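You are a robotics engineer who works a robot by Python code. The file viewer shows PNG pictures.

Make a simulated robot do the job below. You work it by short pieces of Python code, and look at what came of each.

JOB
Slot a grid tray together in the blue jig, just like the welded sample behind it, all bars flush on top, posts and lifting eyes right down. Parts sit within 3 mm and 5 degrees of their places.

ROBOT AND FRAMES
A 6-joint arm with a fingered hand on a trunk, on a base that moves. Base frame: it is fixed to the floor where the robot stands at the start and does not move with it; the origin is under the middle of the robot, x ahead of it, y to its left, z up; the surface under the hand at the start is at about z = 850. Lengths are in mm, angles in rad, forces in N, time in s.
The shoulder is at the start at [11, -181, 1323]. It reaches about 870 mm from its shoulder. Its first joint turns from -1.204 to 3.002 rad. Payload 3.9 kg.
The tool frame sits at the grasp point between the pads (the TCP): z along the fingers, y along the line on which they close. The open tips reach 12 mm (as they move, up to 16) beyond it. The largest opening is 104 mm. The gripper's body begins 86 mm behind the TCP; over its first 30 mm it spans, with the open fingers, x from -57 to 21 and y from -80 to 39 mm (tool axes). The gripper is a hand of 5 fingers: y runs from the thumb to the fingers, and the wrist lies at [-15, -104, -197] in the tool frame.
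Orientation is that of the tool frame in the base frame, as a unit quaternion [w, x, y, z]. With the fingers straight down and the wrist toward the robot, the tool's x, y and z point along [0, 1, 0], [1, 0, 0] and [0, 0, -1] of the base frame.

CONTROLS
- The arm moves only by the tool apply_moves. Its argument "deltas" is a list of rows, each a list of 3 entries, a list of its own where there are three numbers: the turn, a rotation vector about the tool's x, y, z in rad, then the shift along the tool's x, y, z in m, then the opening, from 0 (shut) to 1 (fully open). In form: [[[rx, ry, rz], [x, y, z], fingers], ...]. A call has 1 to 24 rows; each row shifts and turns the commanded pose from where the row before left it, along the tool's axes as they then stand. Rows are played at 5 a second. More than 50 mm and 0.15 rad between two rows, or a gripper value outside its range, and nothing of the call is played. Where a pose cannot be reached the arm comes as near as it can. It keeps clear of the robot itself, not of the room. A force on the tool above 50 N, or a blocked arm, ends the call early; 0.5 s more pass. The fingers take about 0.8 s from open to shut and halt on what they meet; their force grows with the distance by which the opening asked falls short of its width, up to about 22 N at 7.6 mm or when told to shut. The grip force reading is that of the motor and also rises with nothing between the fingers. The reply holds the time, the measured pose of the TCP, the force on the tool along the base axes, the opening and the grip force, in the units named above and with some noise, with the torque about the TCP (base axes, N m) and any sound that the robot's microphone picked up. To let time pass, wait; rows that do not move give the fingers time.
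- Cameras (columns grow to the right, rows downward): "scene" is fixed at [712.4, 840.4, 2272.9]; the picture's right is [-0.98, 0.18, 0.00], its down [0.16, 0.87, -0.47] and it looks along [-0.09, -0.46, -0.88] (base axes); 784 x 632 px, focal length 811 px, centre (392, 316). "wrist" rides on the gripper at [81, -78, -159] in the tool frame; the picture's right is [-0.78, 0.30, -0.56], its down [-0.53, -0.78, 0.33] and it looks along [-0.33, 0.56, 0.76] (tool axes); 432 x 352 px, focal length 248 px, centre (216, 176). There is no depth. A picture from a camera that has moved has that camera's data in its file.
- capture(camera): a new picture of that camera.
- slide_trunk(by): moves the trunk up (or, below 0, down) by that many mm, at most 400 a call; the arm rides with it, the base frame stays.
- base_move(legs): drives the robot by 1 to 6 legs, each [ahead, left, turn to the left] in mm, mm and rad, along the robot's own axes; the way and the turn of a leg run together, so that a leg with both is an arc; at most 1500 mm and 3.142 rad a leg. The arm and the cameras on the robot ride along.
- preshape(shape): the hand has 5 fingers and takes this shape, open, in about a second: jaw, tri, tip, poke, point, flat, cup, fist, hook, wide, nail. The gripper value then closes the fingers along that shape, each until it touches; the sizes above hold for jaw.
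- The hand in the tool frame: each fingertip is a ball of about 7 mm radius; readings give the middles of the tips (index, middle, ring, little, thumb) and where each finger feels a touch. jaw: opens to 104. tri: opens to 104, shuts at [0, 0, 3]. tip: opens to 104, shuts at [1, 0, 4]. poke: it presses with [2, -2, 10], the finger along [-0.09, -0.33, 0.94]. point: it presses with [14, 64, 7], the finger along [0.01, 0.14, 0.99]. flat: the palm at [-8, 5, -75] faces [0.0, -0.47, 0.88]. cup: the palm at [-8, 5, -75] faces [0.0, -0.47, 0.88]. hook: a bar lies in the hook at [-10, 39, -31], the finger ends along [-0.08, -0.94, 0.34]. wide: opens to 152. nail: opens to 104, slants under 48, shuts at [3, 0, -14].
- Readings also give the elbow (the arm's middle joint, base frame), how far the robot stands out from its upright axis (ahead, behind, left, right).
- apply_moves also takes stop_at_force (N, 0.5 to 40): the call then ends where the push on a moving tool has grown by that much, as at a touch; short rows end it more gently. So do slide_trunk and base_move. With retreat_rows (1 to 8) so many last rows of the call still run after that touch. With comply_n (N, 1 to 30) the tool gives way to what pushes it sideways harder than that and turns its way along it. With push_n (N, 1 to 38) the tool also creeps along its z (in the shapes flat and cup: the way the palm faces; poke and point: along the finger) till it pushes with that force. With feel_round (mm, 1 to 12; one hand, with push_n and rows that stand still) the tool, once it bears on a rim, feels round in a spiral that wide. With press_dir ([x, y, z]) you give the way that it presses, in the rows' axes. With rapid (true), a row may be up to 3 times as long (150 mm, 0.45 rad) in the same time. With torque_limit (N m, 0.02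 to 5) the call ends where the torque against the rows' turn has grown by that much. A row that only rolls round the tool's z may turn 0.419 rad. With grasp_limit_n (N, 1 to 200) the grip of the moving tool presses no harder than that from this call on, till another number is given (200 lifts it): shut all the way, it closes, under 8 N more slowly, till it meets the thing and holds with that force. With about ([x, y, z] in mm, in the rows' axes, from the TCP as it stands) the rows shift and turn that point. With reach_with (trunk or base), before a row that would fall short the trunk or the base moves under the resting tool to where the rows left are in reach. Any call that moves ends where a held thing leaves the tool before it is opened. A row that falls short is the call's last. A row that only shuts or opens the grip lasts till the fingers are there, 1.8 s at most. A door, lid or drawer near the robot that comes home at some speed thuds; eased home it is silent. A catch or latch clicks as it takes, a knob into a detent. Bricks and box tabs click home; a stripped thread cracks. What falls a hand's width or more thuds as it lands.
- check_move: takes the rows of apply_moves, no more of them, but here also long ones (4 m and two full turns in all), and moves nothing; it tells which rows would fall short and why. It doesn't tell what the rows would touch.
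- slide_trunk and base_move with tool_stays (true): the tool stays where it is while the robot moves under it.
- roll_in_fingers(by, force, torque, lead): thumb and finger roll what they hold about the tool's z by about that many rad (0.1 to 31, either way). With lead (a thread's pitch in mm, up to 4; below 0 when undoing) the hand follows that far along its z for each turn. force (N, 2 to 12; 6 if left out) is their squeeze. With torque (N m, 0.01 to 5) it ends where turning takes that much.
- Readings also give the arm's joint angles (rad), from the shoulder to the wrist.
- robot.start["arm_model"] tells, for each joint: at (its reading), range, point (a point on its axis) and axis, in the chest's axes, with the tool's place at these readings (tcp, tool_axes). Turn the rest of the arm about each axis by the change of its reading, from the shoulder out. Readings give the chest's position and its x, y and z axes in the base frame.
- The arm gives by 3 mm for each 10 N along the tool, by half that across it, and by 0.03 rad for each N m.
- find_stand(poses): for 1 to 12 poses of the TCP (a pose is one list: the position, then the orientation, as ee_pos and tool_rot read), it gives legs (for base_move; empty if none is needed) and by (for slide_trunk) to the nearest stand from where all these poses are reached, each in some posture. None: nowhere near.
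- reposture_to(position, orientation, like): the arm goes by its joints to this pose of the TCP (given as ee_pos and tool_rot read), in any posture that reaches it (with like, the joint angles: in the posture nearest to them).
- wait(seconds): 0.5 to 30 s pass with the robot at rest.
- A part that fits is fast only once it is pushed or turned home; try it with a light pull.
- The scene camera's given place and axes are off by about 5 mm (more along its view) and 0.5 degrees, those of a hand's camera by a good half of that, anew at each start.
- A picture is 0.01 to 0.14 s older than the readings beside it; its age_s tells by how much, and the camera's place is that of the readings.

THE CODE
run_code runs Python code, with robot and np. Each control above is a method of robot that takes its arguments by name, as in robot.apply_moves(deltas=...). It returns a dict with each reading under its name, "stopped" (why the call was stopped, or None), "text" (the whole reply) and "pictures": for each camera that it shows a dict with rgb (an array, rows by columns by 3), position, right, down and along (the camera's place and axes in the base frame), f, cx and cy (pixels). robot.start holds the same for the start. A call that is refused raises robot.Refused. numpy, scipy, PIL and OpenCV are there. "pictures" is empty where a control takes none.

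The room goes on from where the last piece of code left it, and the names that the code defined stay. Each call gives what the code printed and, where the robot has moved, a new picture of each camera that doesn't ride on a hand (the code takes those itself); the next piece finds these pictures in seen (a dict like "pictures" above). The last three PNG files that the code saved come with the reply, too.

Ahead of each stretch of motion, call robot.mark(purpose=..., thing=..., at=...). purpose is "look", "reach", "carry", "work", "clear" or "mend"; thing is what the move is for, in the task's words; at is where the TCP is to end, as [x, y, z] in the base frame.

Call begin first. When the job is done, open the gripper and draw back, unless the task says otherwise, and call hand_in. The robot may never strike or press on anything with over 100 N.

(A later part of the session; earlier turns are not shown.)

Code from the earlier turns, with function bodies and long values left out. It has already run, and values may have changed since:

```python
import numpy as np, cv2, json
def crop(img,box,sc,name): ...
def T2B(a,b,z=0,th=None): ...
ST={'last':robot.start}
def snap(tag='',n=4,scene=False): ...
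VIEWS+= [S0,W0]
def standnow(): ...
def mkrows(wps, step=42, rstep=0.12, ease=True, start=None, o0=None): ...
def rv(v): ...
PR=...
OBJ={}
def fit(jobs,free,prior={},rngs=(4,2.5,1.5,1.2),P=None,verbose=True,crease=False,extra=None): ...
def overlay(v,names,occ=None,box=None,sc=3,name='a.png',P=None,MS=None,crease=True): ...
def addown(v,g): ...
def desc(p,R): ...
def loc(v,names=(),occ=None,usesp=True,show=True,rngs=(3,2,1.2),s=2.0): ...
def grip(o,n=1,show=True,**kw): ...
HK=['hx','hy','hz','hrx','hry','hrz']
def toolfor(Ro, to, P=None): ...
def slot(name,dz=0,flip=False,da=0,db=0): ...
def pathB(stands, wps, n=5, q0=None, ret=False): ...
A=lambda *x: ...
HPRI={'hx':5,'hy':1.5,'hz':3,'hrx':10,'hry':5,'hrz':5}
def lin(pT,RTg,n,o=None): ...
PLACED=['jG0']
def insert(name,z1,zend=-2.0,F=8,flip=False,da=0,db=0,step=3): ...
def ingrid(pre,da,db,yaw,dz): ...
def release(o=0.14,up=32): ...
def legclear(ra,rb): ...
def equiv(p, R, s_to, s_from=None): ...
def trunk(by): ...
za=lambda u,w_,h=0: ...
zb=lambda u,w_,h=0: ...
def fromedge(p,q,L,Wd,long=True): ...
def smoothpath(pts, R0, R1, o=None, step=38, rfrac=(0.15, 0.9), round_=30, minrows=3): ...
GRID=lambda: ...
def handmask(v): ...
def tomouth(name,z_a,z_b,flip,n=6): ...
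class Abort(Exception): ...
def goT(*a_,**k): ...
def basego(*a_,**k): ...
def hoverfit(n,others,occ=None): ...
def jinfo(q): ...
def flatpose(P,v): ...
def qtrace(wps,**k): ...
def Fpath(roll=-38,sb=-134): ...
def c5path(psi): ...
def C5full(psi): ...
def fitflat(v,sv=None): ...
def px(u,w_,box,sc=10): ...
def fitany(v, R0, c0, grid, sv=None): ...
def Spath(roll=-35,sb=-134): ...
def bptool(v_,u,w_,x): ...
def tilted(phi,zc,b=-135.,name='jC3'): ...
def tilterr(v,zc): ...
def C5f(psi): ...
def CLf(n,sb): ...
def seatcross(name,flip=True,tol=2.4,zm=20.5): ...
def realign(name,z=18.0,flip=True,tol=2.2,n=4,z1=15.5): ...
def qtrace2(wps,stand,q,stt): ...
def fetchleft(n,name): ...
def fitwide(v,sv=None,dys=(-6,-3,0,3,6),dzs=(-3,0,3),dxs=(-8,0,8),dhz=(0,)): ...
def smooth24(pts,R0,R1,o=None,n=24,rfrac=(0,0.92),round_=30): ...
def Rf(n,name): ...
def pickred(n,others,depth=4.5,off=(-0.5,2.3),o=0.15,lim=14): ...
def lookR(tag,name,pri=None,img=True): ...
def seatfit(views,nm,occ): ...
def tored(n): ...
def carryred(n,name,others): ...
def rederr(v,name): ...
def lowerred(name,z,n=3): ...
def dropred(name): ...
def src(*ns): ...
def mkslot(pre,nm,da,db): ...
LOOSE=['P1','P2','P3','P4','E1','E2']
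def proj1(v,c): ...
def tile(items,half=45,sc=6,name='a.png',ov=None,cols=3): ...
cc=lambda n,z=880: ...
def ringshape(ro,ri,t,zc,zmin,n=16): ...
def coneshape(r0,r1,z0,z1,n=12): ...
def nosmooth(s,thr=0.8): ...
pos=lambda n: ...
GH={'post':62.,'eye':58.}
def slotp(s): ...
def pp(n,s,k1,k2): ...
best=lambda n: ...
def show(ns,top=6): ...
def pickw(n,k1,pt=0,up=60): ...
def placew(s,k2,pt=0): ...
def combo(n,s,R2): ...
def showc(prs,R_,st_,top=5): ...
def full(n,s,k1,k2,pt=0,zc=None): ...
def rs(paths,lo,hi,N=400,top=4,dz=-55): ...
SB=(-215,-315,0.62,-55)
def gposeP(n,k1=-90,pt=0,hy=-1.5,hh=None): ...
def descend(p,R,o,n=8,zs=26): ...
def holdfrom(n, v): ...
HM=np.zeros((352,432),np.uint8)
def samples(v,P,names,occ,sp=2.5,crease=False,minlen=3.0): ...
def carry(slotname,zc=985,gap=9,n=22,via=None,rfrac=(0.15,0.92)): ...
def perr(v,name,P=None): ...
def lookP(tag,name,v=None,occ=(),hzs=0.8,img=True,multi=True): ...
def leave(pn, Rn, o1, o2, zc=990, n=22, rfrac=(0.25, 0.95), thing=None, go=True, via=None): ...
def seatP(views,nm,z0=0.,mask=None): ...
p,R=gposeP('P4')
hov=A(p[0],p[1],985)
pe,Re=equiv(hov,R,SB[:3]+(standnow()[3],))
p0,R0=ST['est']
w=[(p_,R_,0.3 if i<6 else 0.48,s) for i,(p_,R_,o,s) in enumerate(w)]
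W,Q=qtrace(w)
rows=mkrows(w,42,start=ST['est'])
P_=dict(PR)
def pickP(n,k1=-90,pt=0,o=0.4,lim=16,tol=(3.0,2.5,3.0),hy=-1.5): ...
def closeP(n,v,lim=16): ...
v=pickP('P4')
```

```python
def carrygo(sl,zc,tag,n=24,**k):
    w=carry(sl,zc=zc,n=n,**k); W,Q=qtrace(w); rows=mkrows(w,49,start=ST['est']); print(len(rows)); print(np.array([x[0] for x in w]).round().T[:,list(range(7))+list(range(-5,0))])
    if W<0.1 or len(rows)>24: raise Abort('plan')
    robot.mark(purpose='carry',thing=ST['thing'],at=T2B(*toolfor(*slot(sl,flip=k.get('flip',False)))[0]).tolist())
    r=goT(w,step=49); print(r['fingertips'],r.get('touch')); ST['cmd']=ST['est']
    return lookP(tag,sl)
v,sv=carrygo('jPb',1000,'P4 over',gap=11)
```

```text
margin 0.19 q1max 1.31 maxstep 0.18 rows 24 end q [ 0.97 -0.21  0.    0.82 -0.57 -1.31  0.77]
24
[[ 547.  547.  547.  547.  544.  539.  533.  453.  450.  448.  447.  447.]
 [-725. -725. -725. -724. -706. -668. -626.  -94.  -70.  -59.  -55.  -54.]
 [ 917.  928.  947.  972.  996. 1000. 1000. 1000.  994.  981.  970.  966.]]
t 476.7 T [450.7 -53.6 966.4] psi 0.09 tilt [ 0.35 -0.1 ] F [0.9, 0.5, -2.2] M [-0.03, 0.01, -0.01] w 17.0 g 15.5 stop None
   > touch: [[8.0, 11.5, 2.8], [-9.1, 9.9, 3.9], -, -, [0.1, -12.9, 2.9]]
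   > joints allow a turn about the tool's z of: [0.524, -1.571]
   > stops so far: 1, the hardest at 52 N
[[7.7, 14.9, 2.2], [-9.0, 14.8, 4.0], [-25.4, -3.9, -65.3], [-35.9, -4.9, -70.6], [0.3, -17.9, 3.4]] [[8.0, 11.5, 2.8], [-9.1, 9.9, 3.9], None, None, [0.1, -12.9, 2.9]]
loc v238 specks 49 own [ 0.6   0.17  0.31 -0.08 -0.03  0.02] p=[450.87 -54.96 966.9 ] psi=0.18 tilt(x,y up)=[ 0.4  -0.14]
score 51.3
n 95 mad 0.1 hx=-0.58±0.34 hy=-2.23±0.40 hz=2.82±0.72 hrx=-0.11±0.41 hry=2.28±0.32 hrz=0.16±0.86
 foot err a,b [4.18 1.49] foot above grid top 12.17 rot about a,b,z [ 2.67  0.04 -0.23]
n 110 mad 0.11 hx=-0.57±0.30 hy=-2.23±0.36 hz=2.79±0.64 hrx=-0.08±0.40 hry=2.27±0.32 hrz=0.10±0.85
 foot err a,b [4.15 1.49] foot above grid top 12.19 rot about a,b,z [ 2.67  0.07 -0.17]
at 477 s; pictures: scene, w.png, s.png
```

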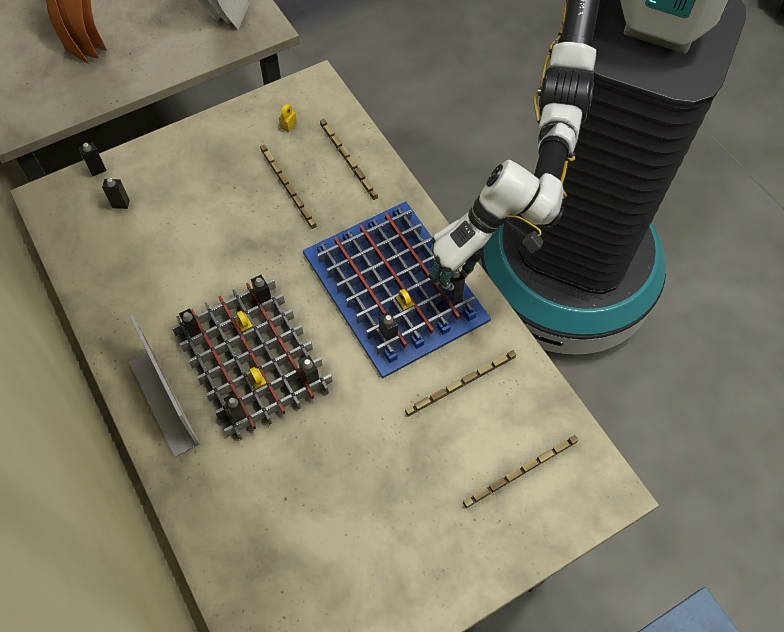

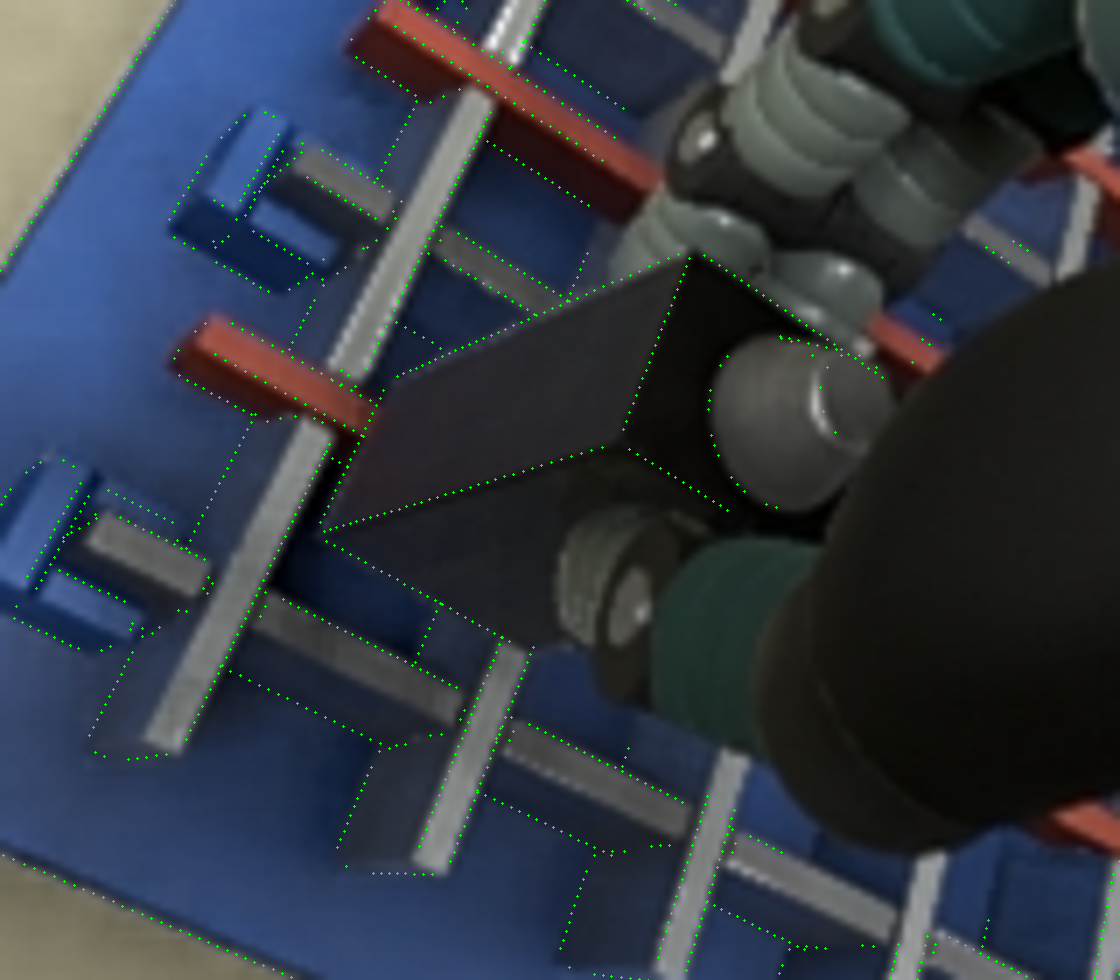

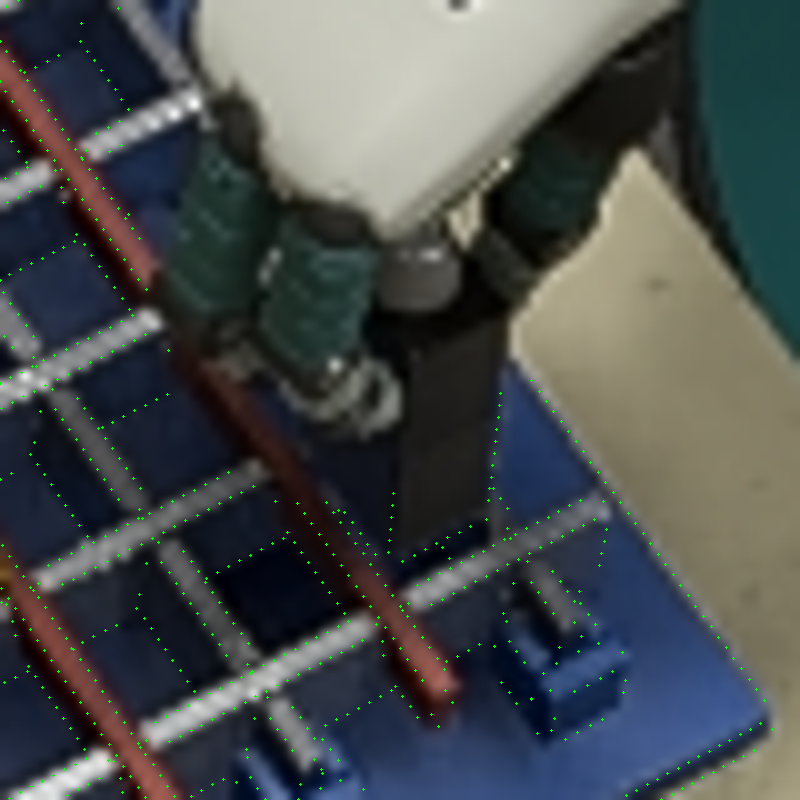

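```python
def finish(sl,tag,zend=-3.0,F=7,flip=False,tol=1.3,pre=True):
    if pre:
        p1,R1=toolfor(*slot(sl,PR['H']+3.5,flip)); r=goT(lin(p1,R1,4)); ST['cmd']=ST['est']
        v,sv=lookP(tag+' low',sl); d,e=perr(v,sl)
        if np.abs(d[:2]).max()>2.2 or np.abs(e).max()>4: raise Abort('not aligned')
    r=insert(sl,PR['H']+1.0,zend=zend,F=F,step=4,flip=flip); print(r['fingertips'],r.get('touch'))
    return lookP(tag+' in',sl,multi=False,hzs=1.5)
v,sv=finish('jPb','P4')
```

```text
t 477.9 T [445.5 -52.9 958.4] psi 0.19 tilt [-2.25  0.18] F [-0.5, -0.2, -1.7] M [0.02, -0.01, -0.03] w 16.8 g 16.0 stop None
   > touch: [[8.4, 10.9, 4.3], [-7.9, 11.4, 3.6], -, -, [0.5, -12.6, 2.5]]
   > joints allow a turn about the tool's z of: [0.349, -1.396]
   > stops so far: 1, the hardest at 52 N
loc v240 specks 43 own [-0.27  0.13  0.67 -0.    0.1  -0.12] p=[446.48 -54.16 958.68] psi=0.20 tilt(x,y up)=[-2.25  0.12]
score 51.9
n 90 mad 0.118 hx=-0.74±0.33 hy=-2.85±0.40 hz=2.83±0.72 hrx=2.07±0.32 hry=1.88±0.34 hrz=1.40±0.90
 foot err a,b [-2.77 -1.12] foot above grid top 3.93 rot about a,b,z [-0.38  1.92 -1.48]
n 100 mad 0.124 hx=-0.78±0.32 hy=-2.79±0.39 hz=2.92±0.71 hrx=2.10±0.32 hry=1.89±0.33 hrz=1.40±0.90
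 foot err a,b [-2.73 -1.16] foot above grid top 3.85 rot about a,b,z [-0.37  1.95 -1.49]
 foot err a,b [-2.77 -1.12] foot above grid top 3.93 rot about a,b,z [-0.38  1.92 -1.48]
Traceback (most recent call last):
  File "code238", line 8, in <module>
    v,sv=finish('jPb','P4')
         ~~~~~~^^^^^^^^^^^^
  File "code238", line 5, in finish
    if np.abs(d[:2]).max()>2.2 or np.abs(e).max()>4: raise Abort('not aligned')
                                                     ^^^^^^^^^^^^^^^^^^^^^^^^^^
Abort: not aligned
at 478 s; pictures: scene, w.png, s.png
```

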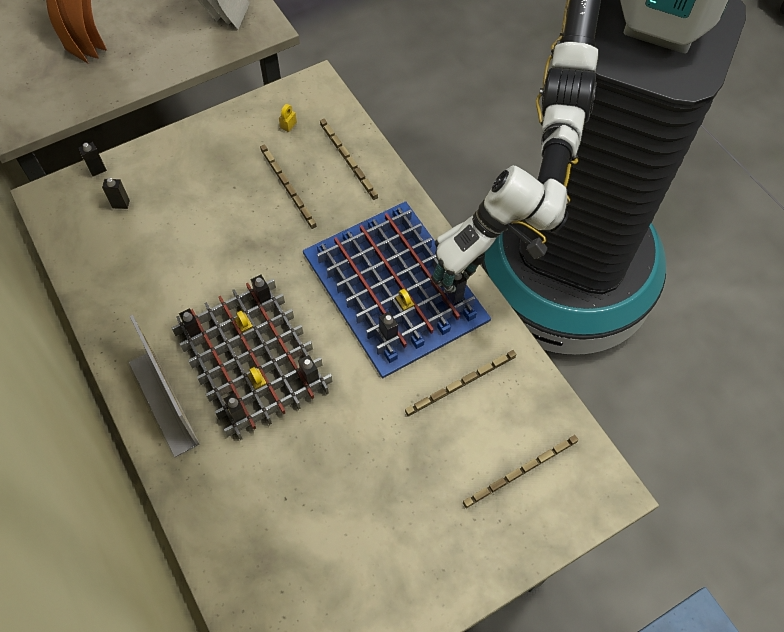

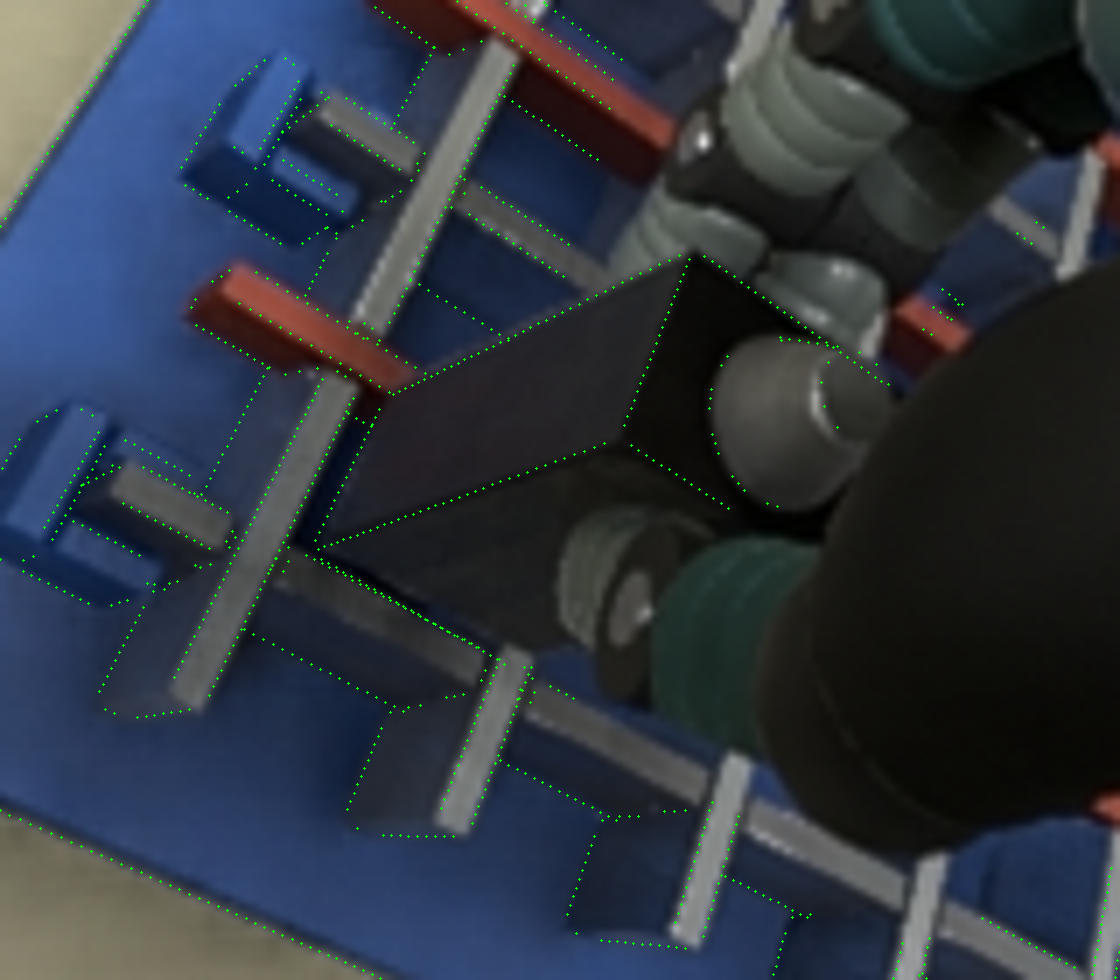

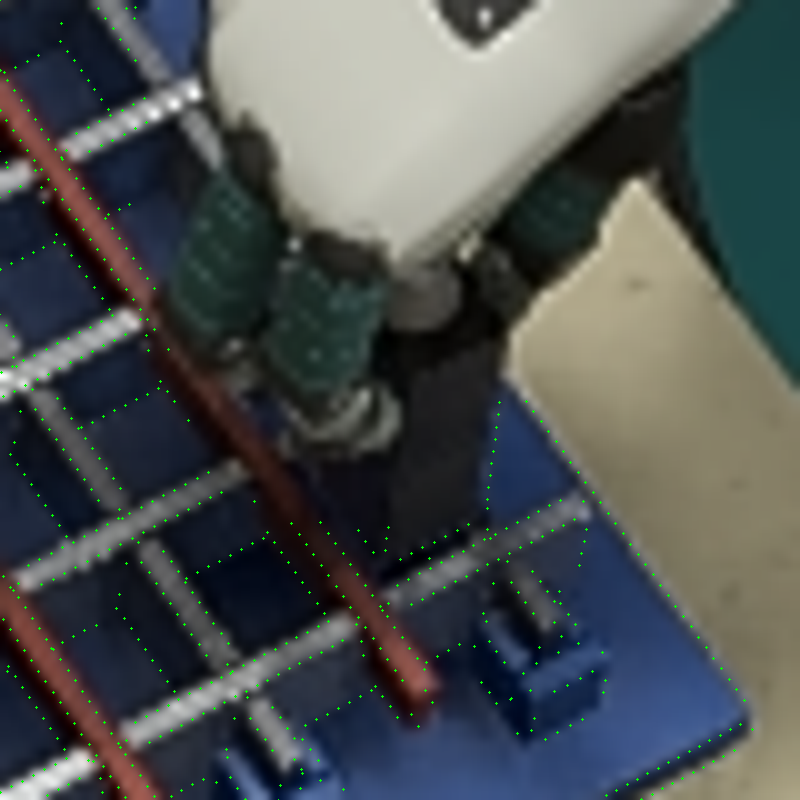

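```python
p1,R1=toolfor(*slot('jPb',PR['H']+2.5)); p2,R2=toolfor(*slot('jPb',-3.0))
r=goT(lin(p1,R1,3)+[(p2,R2,None,4)],stop_at_force=7); ST['cmd']=ST['est']; print(r['fingertips'],r.get('touch'))
v,sv=lookP('P4 in','jPb',multi=False,hzs=1.5)
```

```text
t 480.6 T [446.7 -52.7 925.9] psi 1.78 tilt [-2.11  1.99] F [0.2, -0.1, 0.9] M [0.03, 0.02, -0.01] w 16.8 g 15.8 stop None
   > touch: [[7.9, 10.8, 3.9], [-9.7, 10.7, 4.1], -, -, [-0.6, -13.5, 2.6]]
   > joints allow a turn about the tool's z of: [0.349, -1.396]
   > stops so far: 1, the hardest at 52 N
[[8.2, 15.2, 4.5], [-9.0, 14.8, 4.0], [-25.4, -3.9, -65.3], [-35.9, -4.9, -70.6], [0.3, -17.9, 3.4]] [[7.9, 10.8, 3.9], [-9.7, 10.7, 4.1], None, None, [-0.6, -13.5, 2.6]]
loc v242 specks 29 own [-0.72 -0.28 -0.43 -0.09  0.02 -0.02] p=[446.89 -53.54 925.31] psi=1.80 tilt(x,y up)=[-2.07  2.01]
score 43.4
n 80 mad 0.088 hx=-1.49±0.51 hy=-1.90±0.62 hz=2.24±1.14 hrx=-0.91±0.48 hry=-0.15±0.39 hrz=0.84±1.07
 foot err a,b [ 3.78 -3.1 ] foot above grid top -28.8 rot about a,b,z [-2.15 -2.97  0.69]
n 83 mad 0.106 hx=-1.44±0.49 hy=-1.96±0.61 hz=2.15±1.12 hrx=-0.92±0.48 hry=-0.16±0.38 hrz=0.81±1.07
 foot err a,b [ 3.72 -3.07] foot above grid top -28.71 rot about a,b,z [-2.16 -2.98  0.73]
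at 481 s; pictures: scene, w.png, s.png
```

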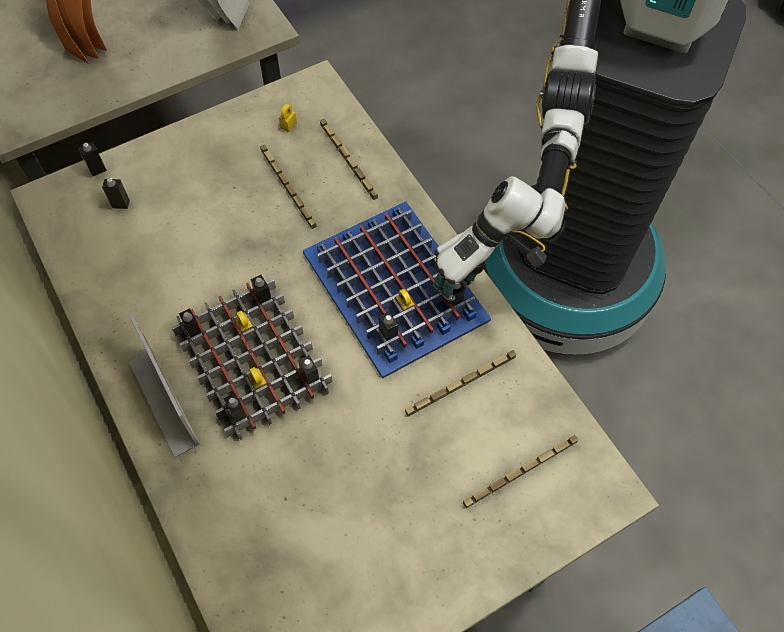

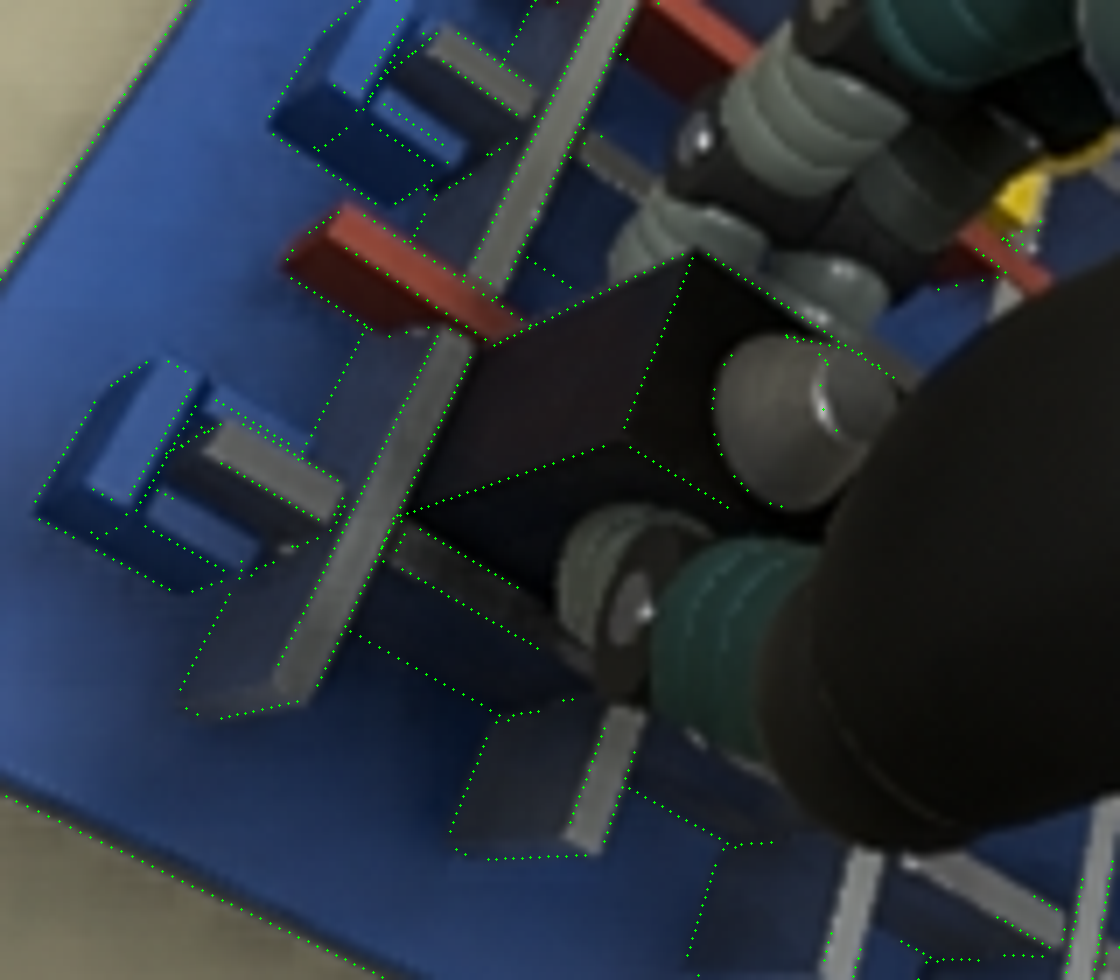

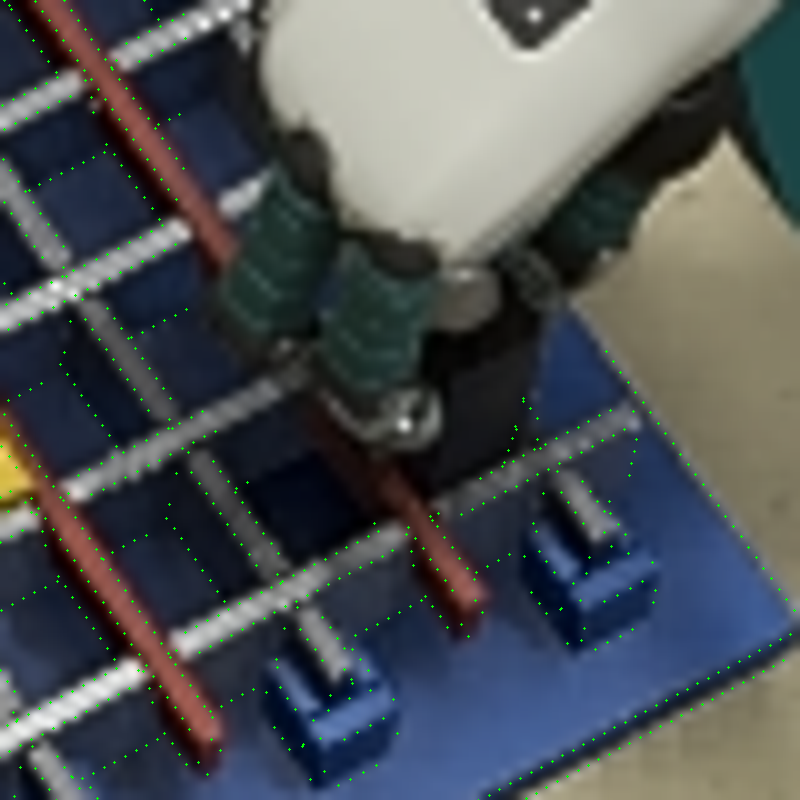

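```python
p,R=release(0.38)
G=GRID(); v=snap('P4 free',n=8); loc(v,G,G+['jPb']); v['mask']=HM
sv=snap('s',scene=True,n=8); g='v%d'%(len(VIEWS)-1); addown(sv,g); sv['piv_'+g]=A(520,-154,885); sv['twin']=v
fit([(sv,G,G+['jPb'])],[g+'a',g+'b',g+'y'],{g+'a':1,g+'b':1,g+'y':0.1},rngs=(1.5,1.0),crease=True,verbose=False)
def seatP(views,nm,z0=0.,sz=4,sl=1.5,st_=3.):
    k='q'+nm; PR.update({k+x:0. for x in ('a','b','z','p','r','y')}); PR[k+'z']=z0
    OBJ[k]=(OBJ[nm][0],lambda P,v_: (lambda Rt:(rv(np.radians([P[k+'r'],P[k+'p'],P[k+'y']]))@Rt[0],Rt[1]+A(P[k+'a'],P[k+'b'],P[k+'z'])))(OBJ[nm][1](P,v_)))
    occ=[o for o in GRID() if o!=nm]+[k]
    fit([(x,[k],occ) for x in views],[k+x for x in ('a','b','z','p','r','y')],{k+'a':(0,sl),k+'b':(0,0.7),k+'z':(z0,sz),k+'p':(0,st_),k+'r':(0,st_),k+'y':(0,2.)},rngs=(3,2,1.2),crease=True); return k
k=seatP([v],'jPb')
overlay(v,G+[k],G+[k],(110,160,270,300),7,'w.png')
im=(np.clip((v['rgb']/255.)**0.55,0,1)*255).astype(np.uint8); crop(im,(140,180,250,270),10,'a.png')
```

```text
t 482.1 T [446.5 -52.9 922.8] psi 1.94 tilt [-2.08  1.83] F [-0.1, -0.4, 0.2] M [-0.01, 0.01, -0.03] w 38.3 g 0.1 stop None
   > mean force: [0.05, 0.06, 0.56]
   > joints allow a turn about the tool's z of: [0.349, -1.396]
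   > stops so far: 1, the hardest at 52 N
[[8.1, 27.8, 3.9], [-9.2, 27.3, 4.5], [-25.0, -7.2, -55.5], [-36.6, -7.9, -63.1], [-0.4, -27.9, 2.7]]
loc v244 specks 28 own [-0.23 -0.19 -0.41 -0.06  0.09  0.  ] p=[446.84 -53.14 923.05] psi=1.86 tilt(x,y up)=[-2.13  1.96]
n 56 mad 0.128 qjPba=0.04±1.04 qjPbb=-0.13±0.60 qjPbz=-0.17±1.76 qjPbp=0.48±0.96 qjPbr=0.06±0.77 qjPby=-0.17±1.04
at 482 s; pictures: scene, w.png, a.png
```

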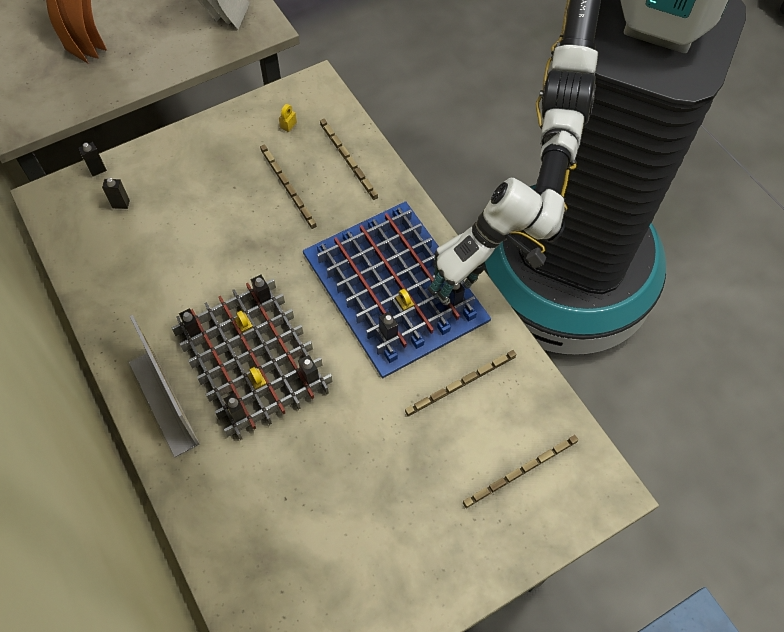

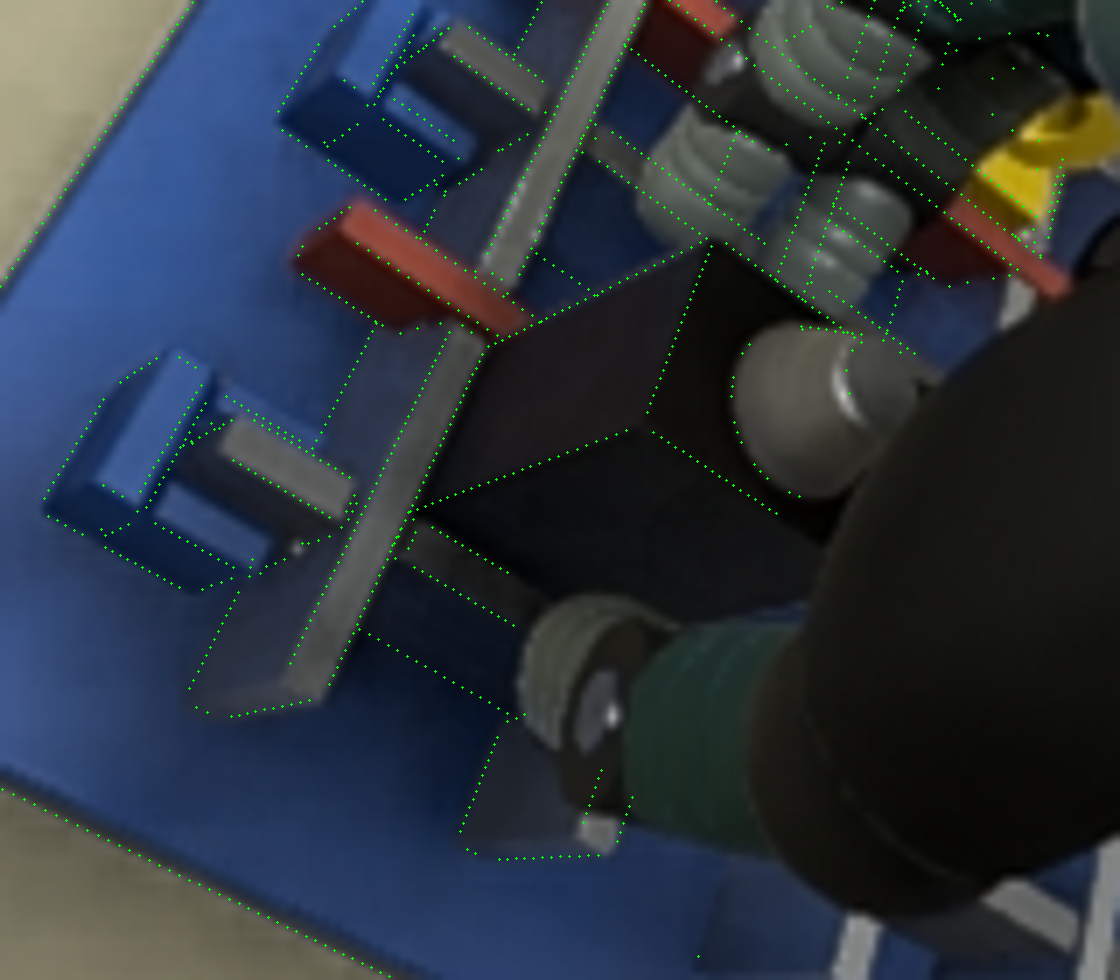

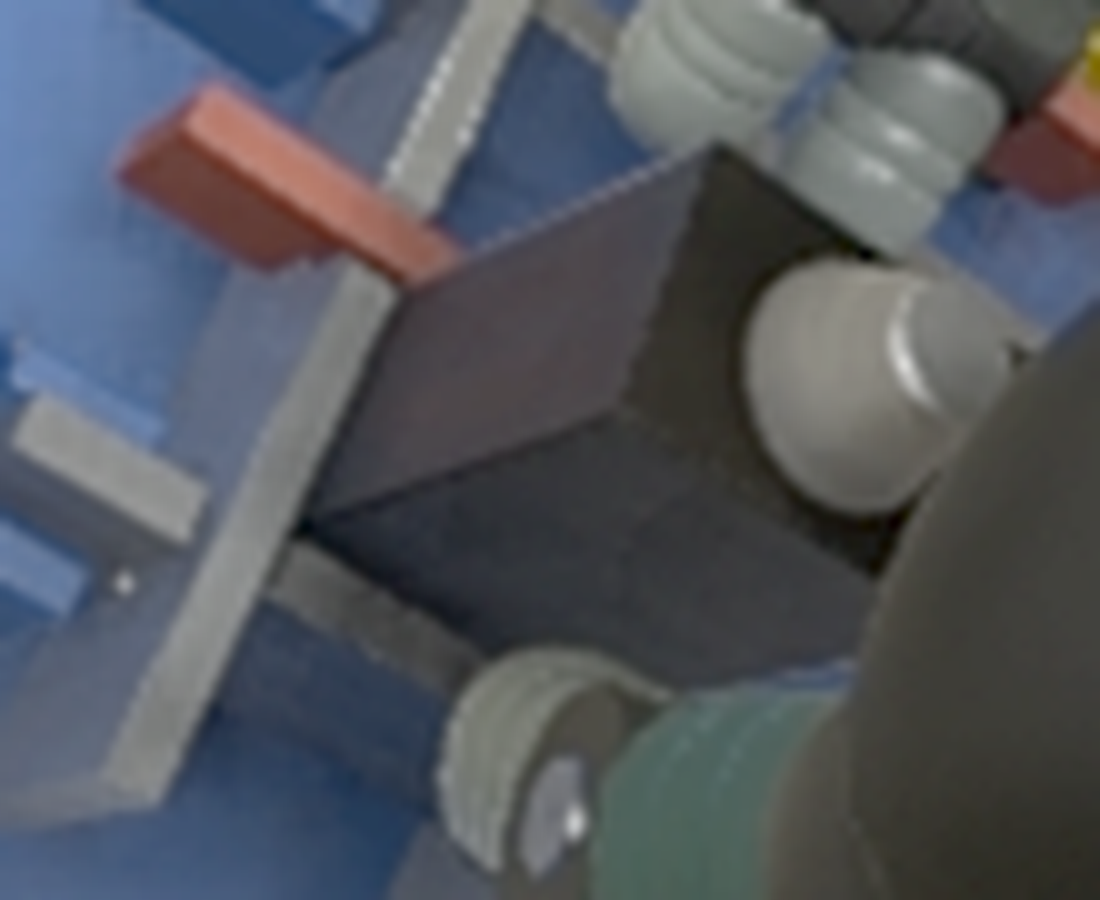

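```python
def onward(pn,Rn,o1,o2,zc=990,n=24,rfrac=(0.25,0.95),thing=None,purpose='reach'):
    ST['est']=ST['cmd']; p0,R0=ST['est']; u=pn-p0; u[2]=0; u/=np.linalg.norm(u)
    pts=[p0,A(p0[0],p0[1],zc+8)]+([A(pn[0],pn[1],zc)-u*25] if pn[2]<zc-10 else [])+[pn]
    w=smooth24(pts,R0,Rn,None,n=n,rfrac=rfrac,round_=30)
    w=[(p,R,o1 if i<n//3 else o2,s) for i,(p,R,o,s) in enumerate(w)]
    W,Q=qtrace(w); rows=mkrows(w,49,start=ST['est']); print(len(rows)); print(np.array([x[0] for x in w]).round().T[:,:9])
    if W<0.08 or len(rows)>24: raise Abort('plan')
    ST['thing']=thing or ST['thing']; robot.mark(purpose=purpose,thing=ST['thing'],at=T2B(*pn).tolist())
    return goT(w,step=49)
def hoverP(n):
    v=snap(n+' hover'); loc(v,LOOSE,LOOSE,s=4,rngs=(5,3,2,1.2))
    fit([(v,[n],LOOSE)],pos(n),{k:2 for k in pos(n)},rngs=(2.5,1.5,1),crease=True); overlay(v,LOOSE,LOOSE,None,3,'a.png'); return v
PLACED.append('jPb'); GH['eye']=28.
p,R=gposeP('E2'); r=onward(A(p[0],p[1],950),R,0.38,0.43,thing='lifting eye')
v=hoverP('E2')
```

```text
margin 0.19 q1max 0.84 maxstep 0.14 rows 24 end q [ 0.49  0.84  0.    1.15  0.11 -1.58  1.29]
24
[[ 447.  447.  447.  447.  449.  453.  457.  462.  466.]
 [ -53.  -53.  -53.  -54.  -69. -103. -139. -176. -213.]
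 [ 927.  936.  952.  974.  995.  997.  997.  996.  996.]]
t 487.9 T [ 514.8 -637.2  953.4] psi -59.54 tilt [-0.05  0.1 ] F [-0.3, 1.1, 0.0] M [-0.04, 0.02, 0.0] w 42.7 g 0.0 stop None
   > joints allow a turn about the tool's z of: [0.698, -1.92]
   > stops so far: 1, the hardest at 52 N
loc v246 specks 36 own [-3.2   0.67  0.61 -0.02  0.02 -0.08] p=[ 511.38 -638.53  952.69] psi=-59.51 tilt(x,y up)=[-0.01  0.02]
n 68 mad 0.077 E2a=516.07±0.25 E2b=-637.97±0.26 E2y=30.02±0.97
at 488 s; pictures: scene, a.png
```

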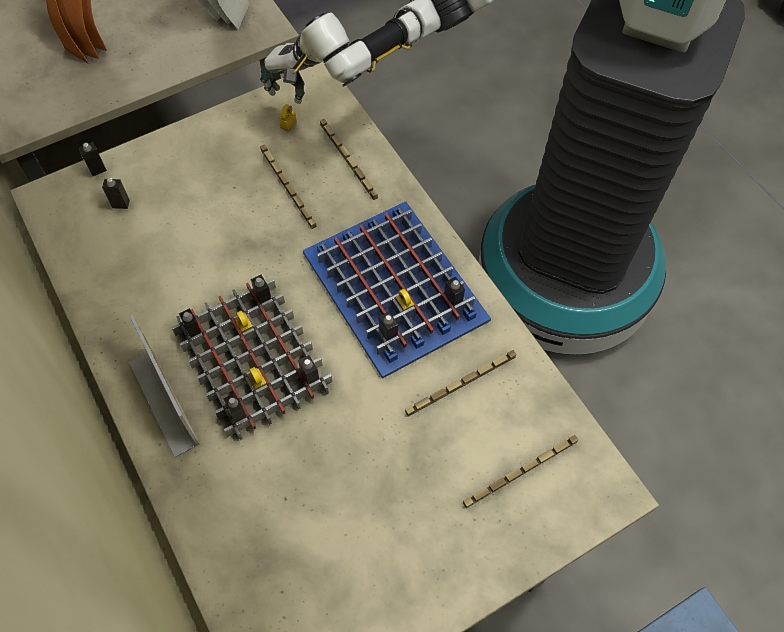

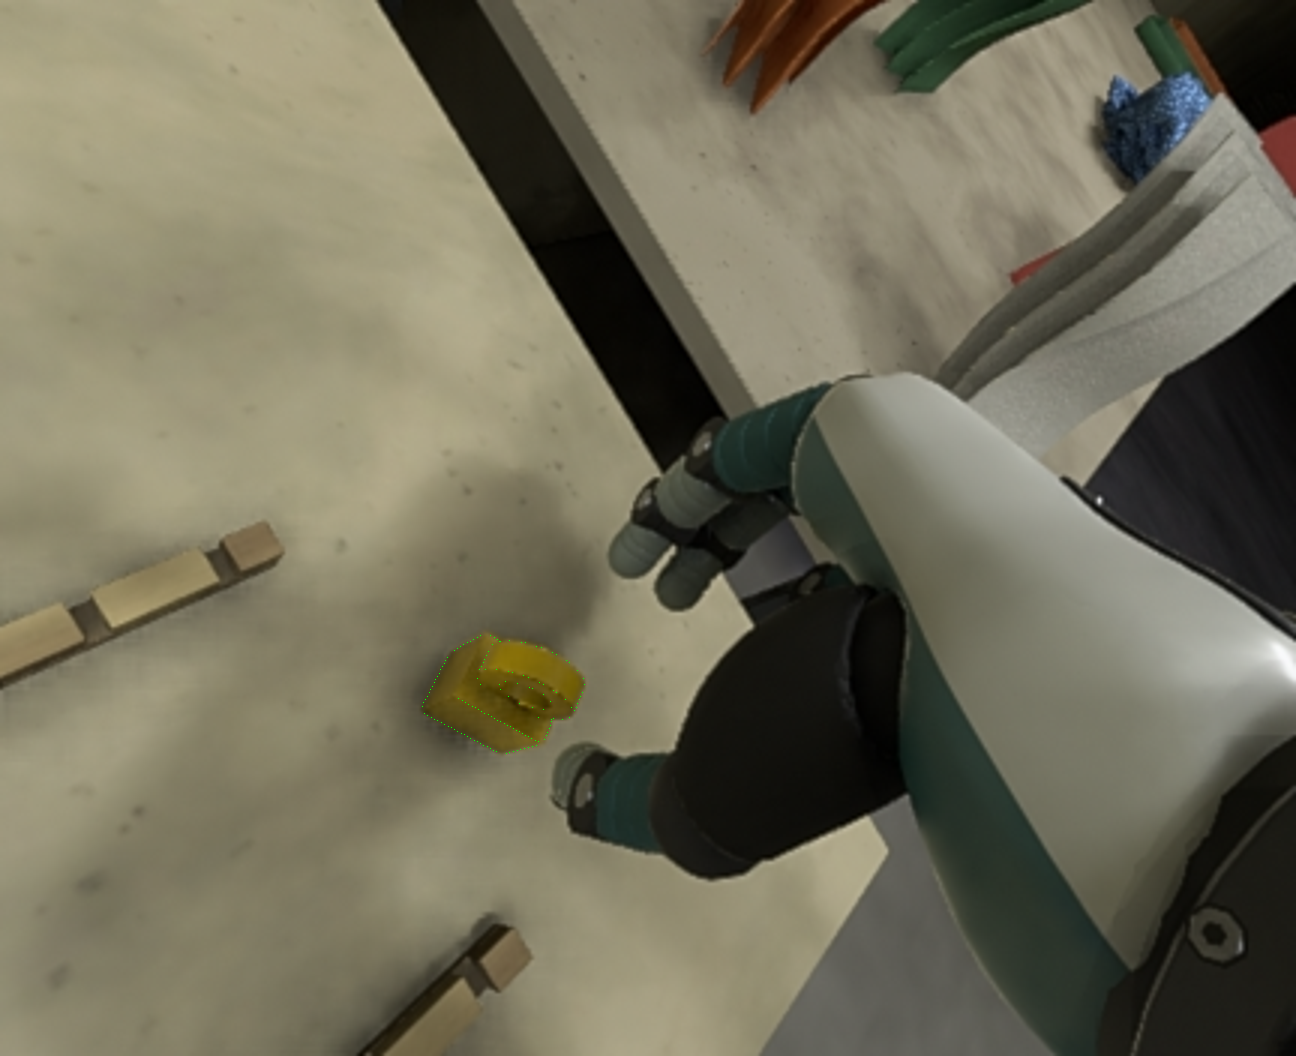

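```python
GH['eye']=27.5
v=pickP('E2',tol=(3,2.5,2.0))
```

```text
margin 0.41 q1max 0.84 maxstep 0.04 rows 8 end q [ 0.48  0.75  0.    1.    0.03 -1.42  1.33]
t 489.9 T [ 519.5 -637.5  882.3] psi -60.05 tilt [-0.21 -0.1 ] F [-0.2, -0.3, 0.7] M [-0.02, 0.0, 0.05] w 41.0 g 0.0 stop None
   > joints allow a turn about the tool's z of: [0.524, -1.745]
   > stops so far: 1, the hardest at 52 N
loc v247 specks 28 own [-3.13  1.01  0.97  0.11 -0.06 -0.02] p=[ 516.27 -638.6   881.82] psi=-60.01 tilt(x,y up)=[ 0.04 -0.09]
err in tool [-0.14 -0.85  0.46]
hold0 [ 0.14 -0.64  3.04] [-0.09 -0.04 -0.03]
t 491.6 T [ 519.8 -637.4  882.2] psi -60.05 tilt [-0.21 -0.1 ] F [0.2, -0.8, 1.1] M [-0.05, 0.0, -0.01] w 18.2 g 16.0 stop None
   > mean force: [0.27, -0.27, 0.05]
   > touch: [[7.9, 12.3, 3.7], [-8.9, 12.0, 4.9], -, -, [0.3, -11.3, 2.9]]
   > joints allow a turn about the tool's z of: [0.524, -1.745]
   > stops so far: 1, the hardest at 52 N
[[8.1, 16.7, 3.9], [-9.5, 17.1, 3.5], [-26.1, -8.0, -61.1], [-35.7, -7.2, -66.8], [0.4, -16.1, 3.1]] [[7.9, 12.3, 3.7], [-8.9, 12.0, 4.9], None, None, [0.3, -11.3, 2.9]]
loc v248 specks 32 own [-3.19  1.08  0.54  0.04 -0.09 -0.01] p=[ 516.69 -638.56  881.43] psi=-59.98 tilt(x,y up)=[0.04 0.  ]
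n 66 mad 0.117 hx=-0.66±0.32 hy=-0.63±0.55 hz=3.02±0.58 hrx=0.20±0.87 hry=0.04±0.83 hrz=0.16±1.20
at 492 s; pictures: scene, a.png
```

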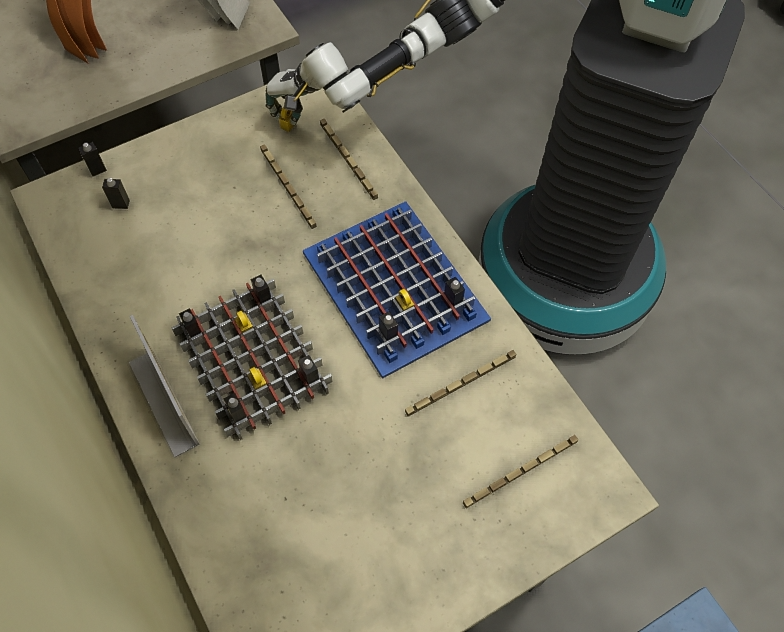

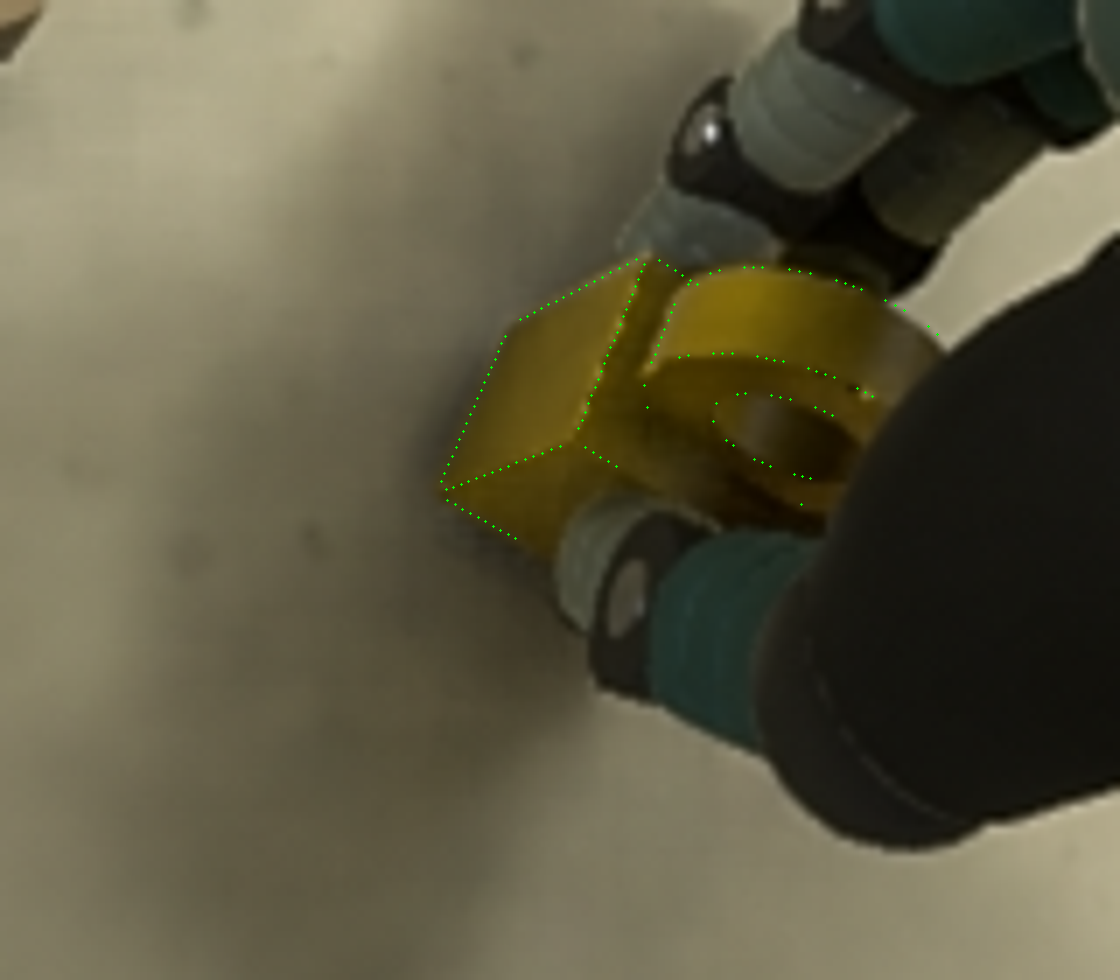

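```python
v,sv=carrygo('jEb',955,'E2 over',n=22,gap=9)
```

```text
margin 0.37 q1max 0.81 maxstep 0.07 rows 22 end q [ 0.79  0.09  0.    1.1  -0.28 -1.31  0.56]
22
[[ 517.  517.  517.  517.  516.  516.  515.  507.  506.  506.  506.  506.]
 [-639. -639. -639. -638. -627. -599. -570. -248. -230. -219. -215. -213.]
 [ 885.  893.  907.  926.  947.  955.  955.  954.  951.  943.  935.  933.]]
t 496.6 T [ 510.5 -212.9  930.6] psi -0.0 tilt [-0.25  0.04] F [0.4, 0.8, -3.0] M [-0.02, -0.03, -0.01] w 18.1 g 16.1 stop None
   > touch: [[8.0, 12.2, 4.3], [-9.4, 11.6, 4.2], -, -, [0.3, -10.9, 2.6]]
   > joints allow a turn about the tool's z of: [0.873, -1.396]
   > stops so far: 1, the hardest at 52 N
[[8.1, 16.7, 3.9], [-9.5, 17.1, 3.5], [-24.9, -6.0, -66.2], [-36.2, -5.7, -70.1], [0.4, -16.1, 3.1]] [[8.0, 12.2, 4.3], [-9.4, 11.6, 4.2], None, None, [0.3, -10.9, 2.6]]
loc v249 specks 16 own [ 0.09 -1.18  0.39  0.23  0.05  0.02] p=[ 509.9  -213.9   931.16] psi=0.06 tilt(x,y up)=[-0.11  0.13]
score 48.7
n 72 mad 0.145 hx=0.06±0.31 hy=-1.06±0.42 hz=3.04±0.74 hrx=0.59±0.43 hry=0.95±0.59 hrz=-0.81±0.91
 foot err a,b [3.51 0.56] foot above grid top 7.64 rot about a,b,z [0.84 0.47 0.62]
n 76 mad 0.135 hx=0.08±0.31 hy=-1.08±0.41 hz=3.04±0.73 hrx=0.61±0.43 hry=1.02±0.57 hrz=-0.79±0.91
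 foot err a,b [3.48 0.61] foot above grid top 7.64 rot about a,b,z [0.91 0.49 0.61]
at 497 s; pictures: scene, w.png, s.png
```

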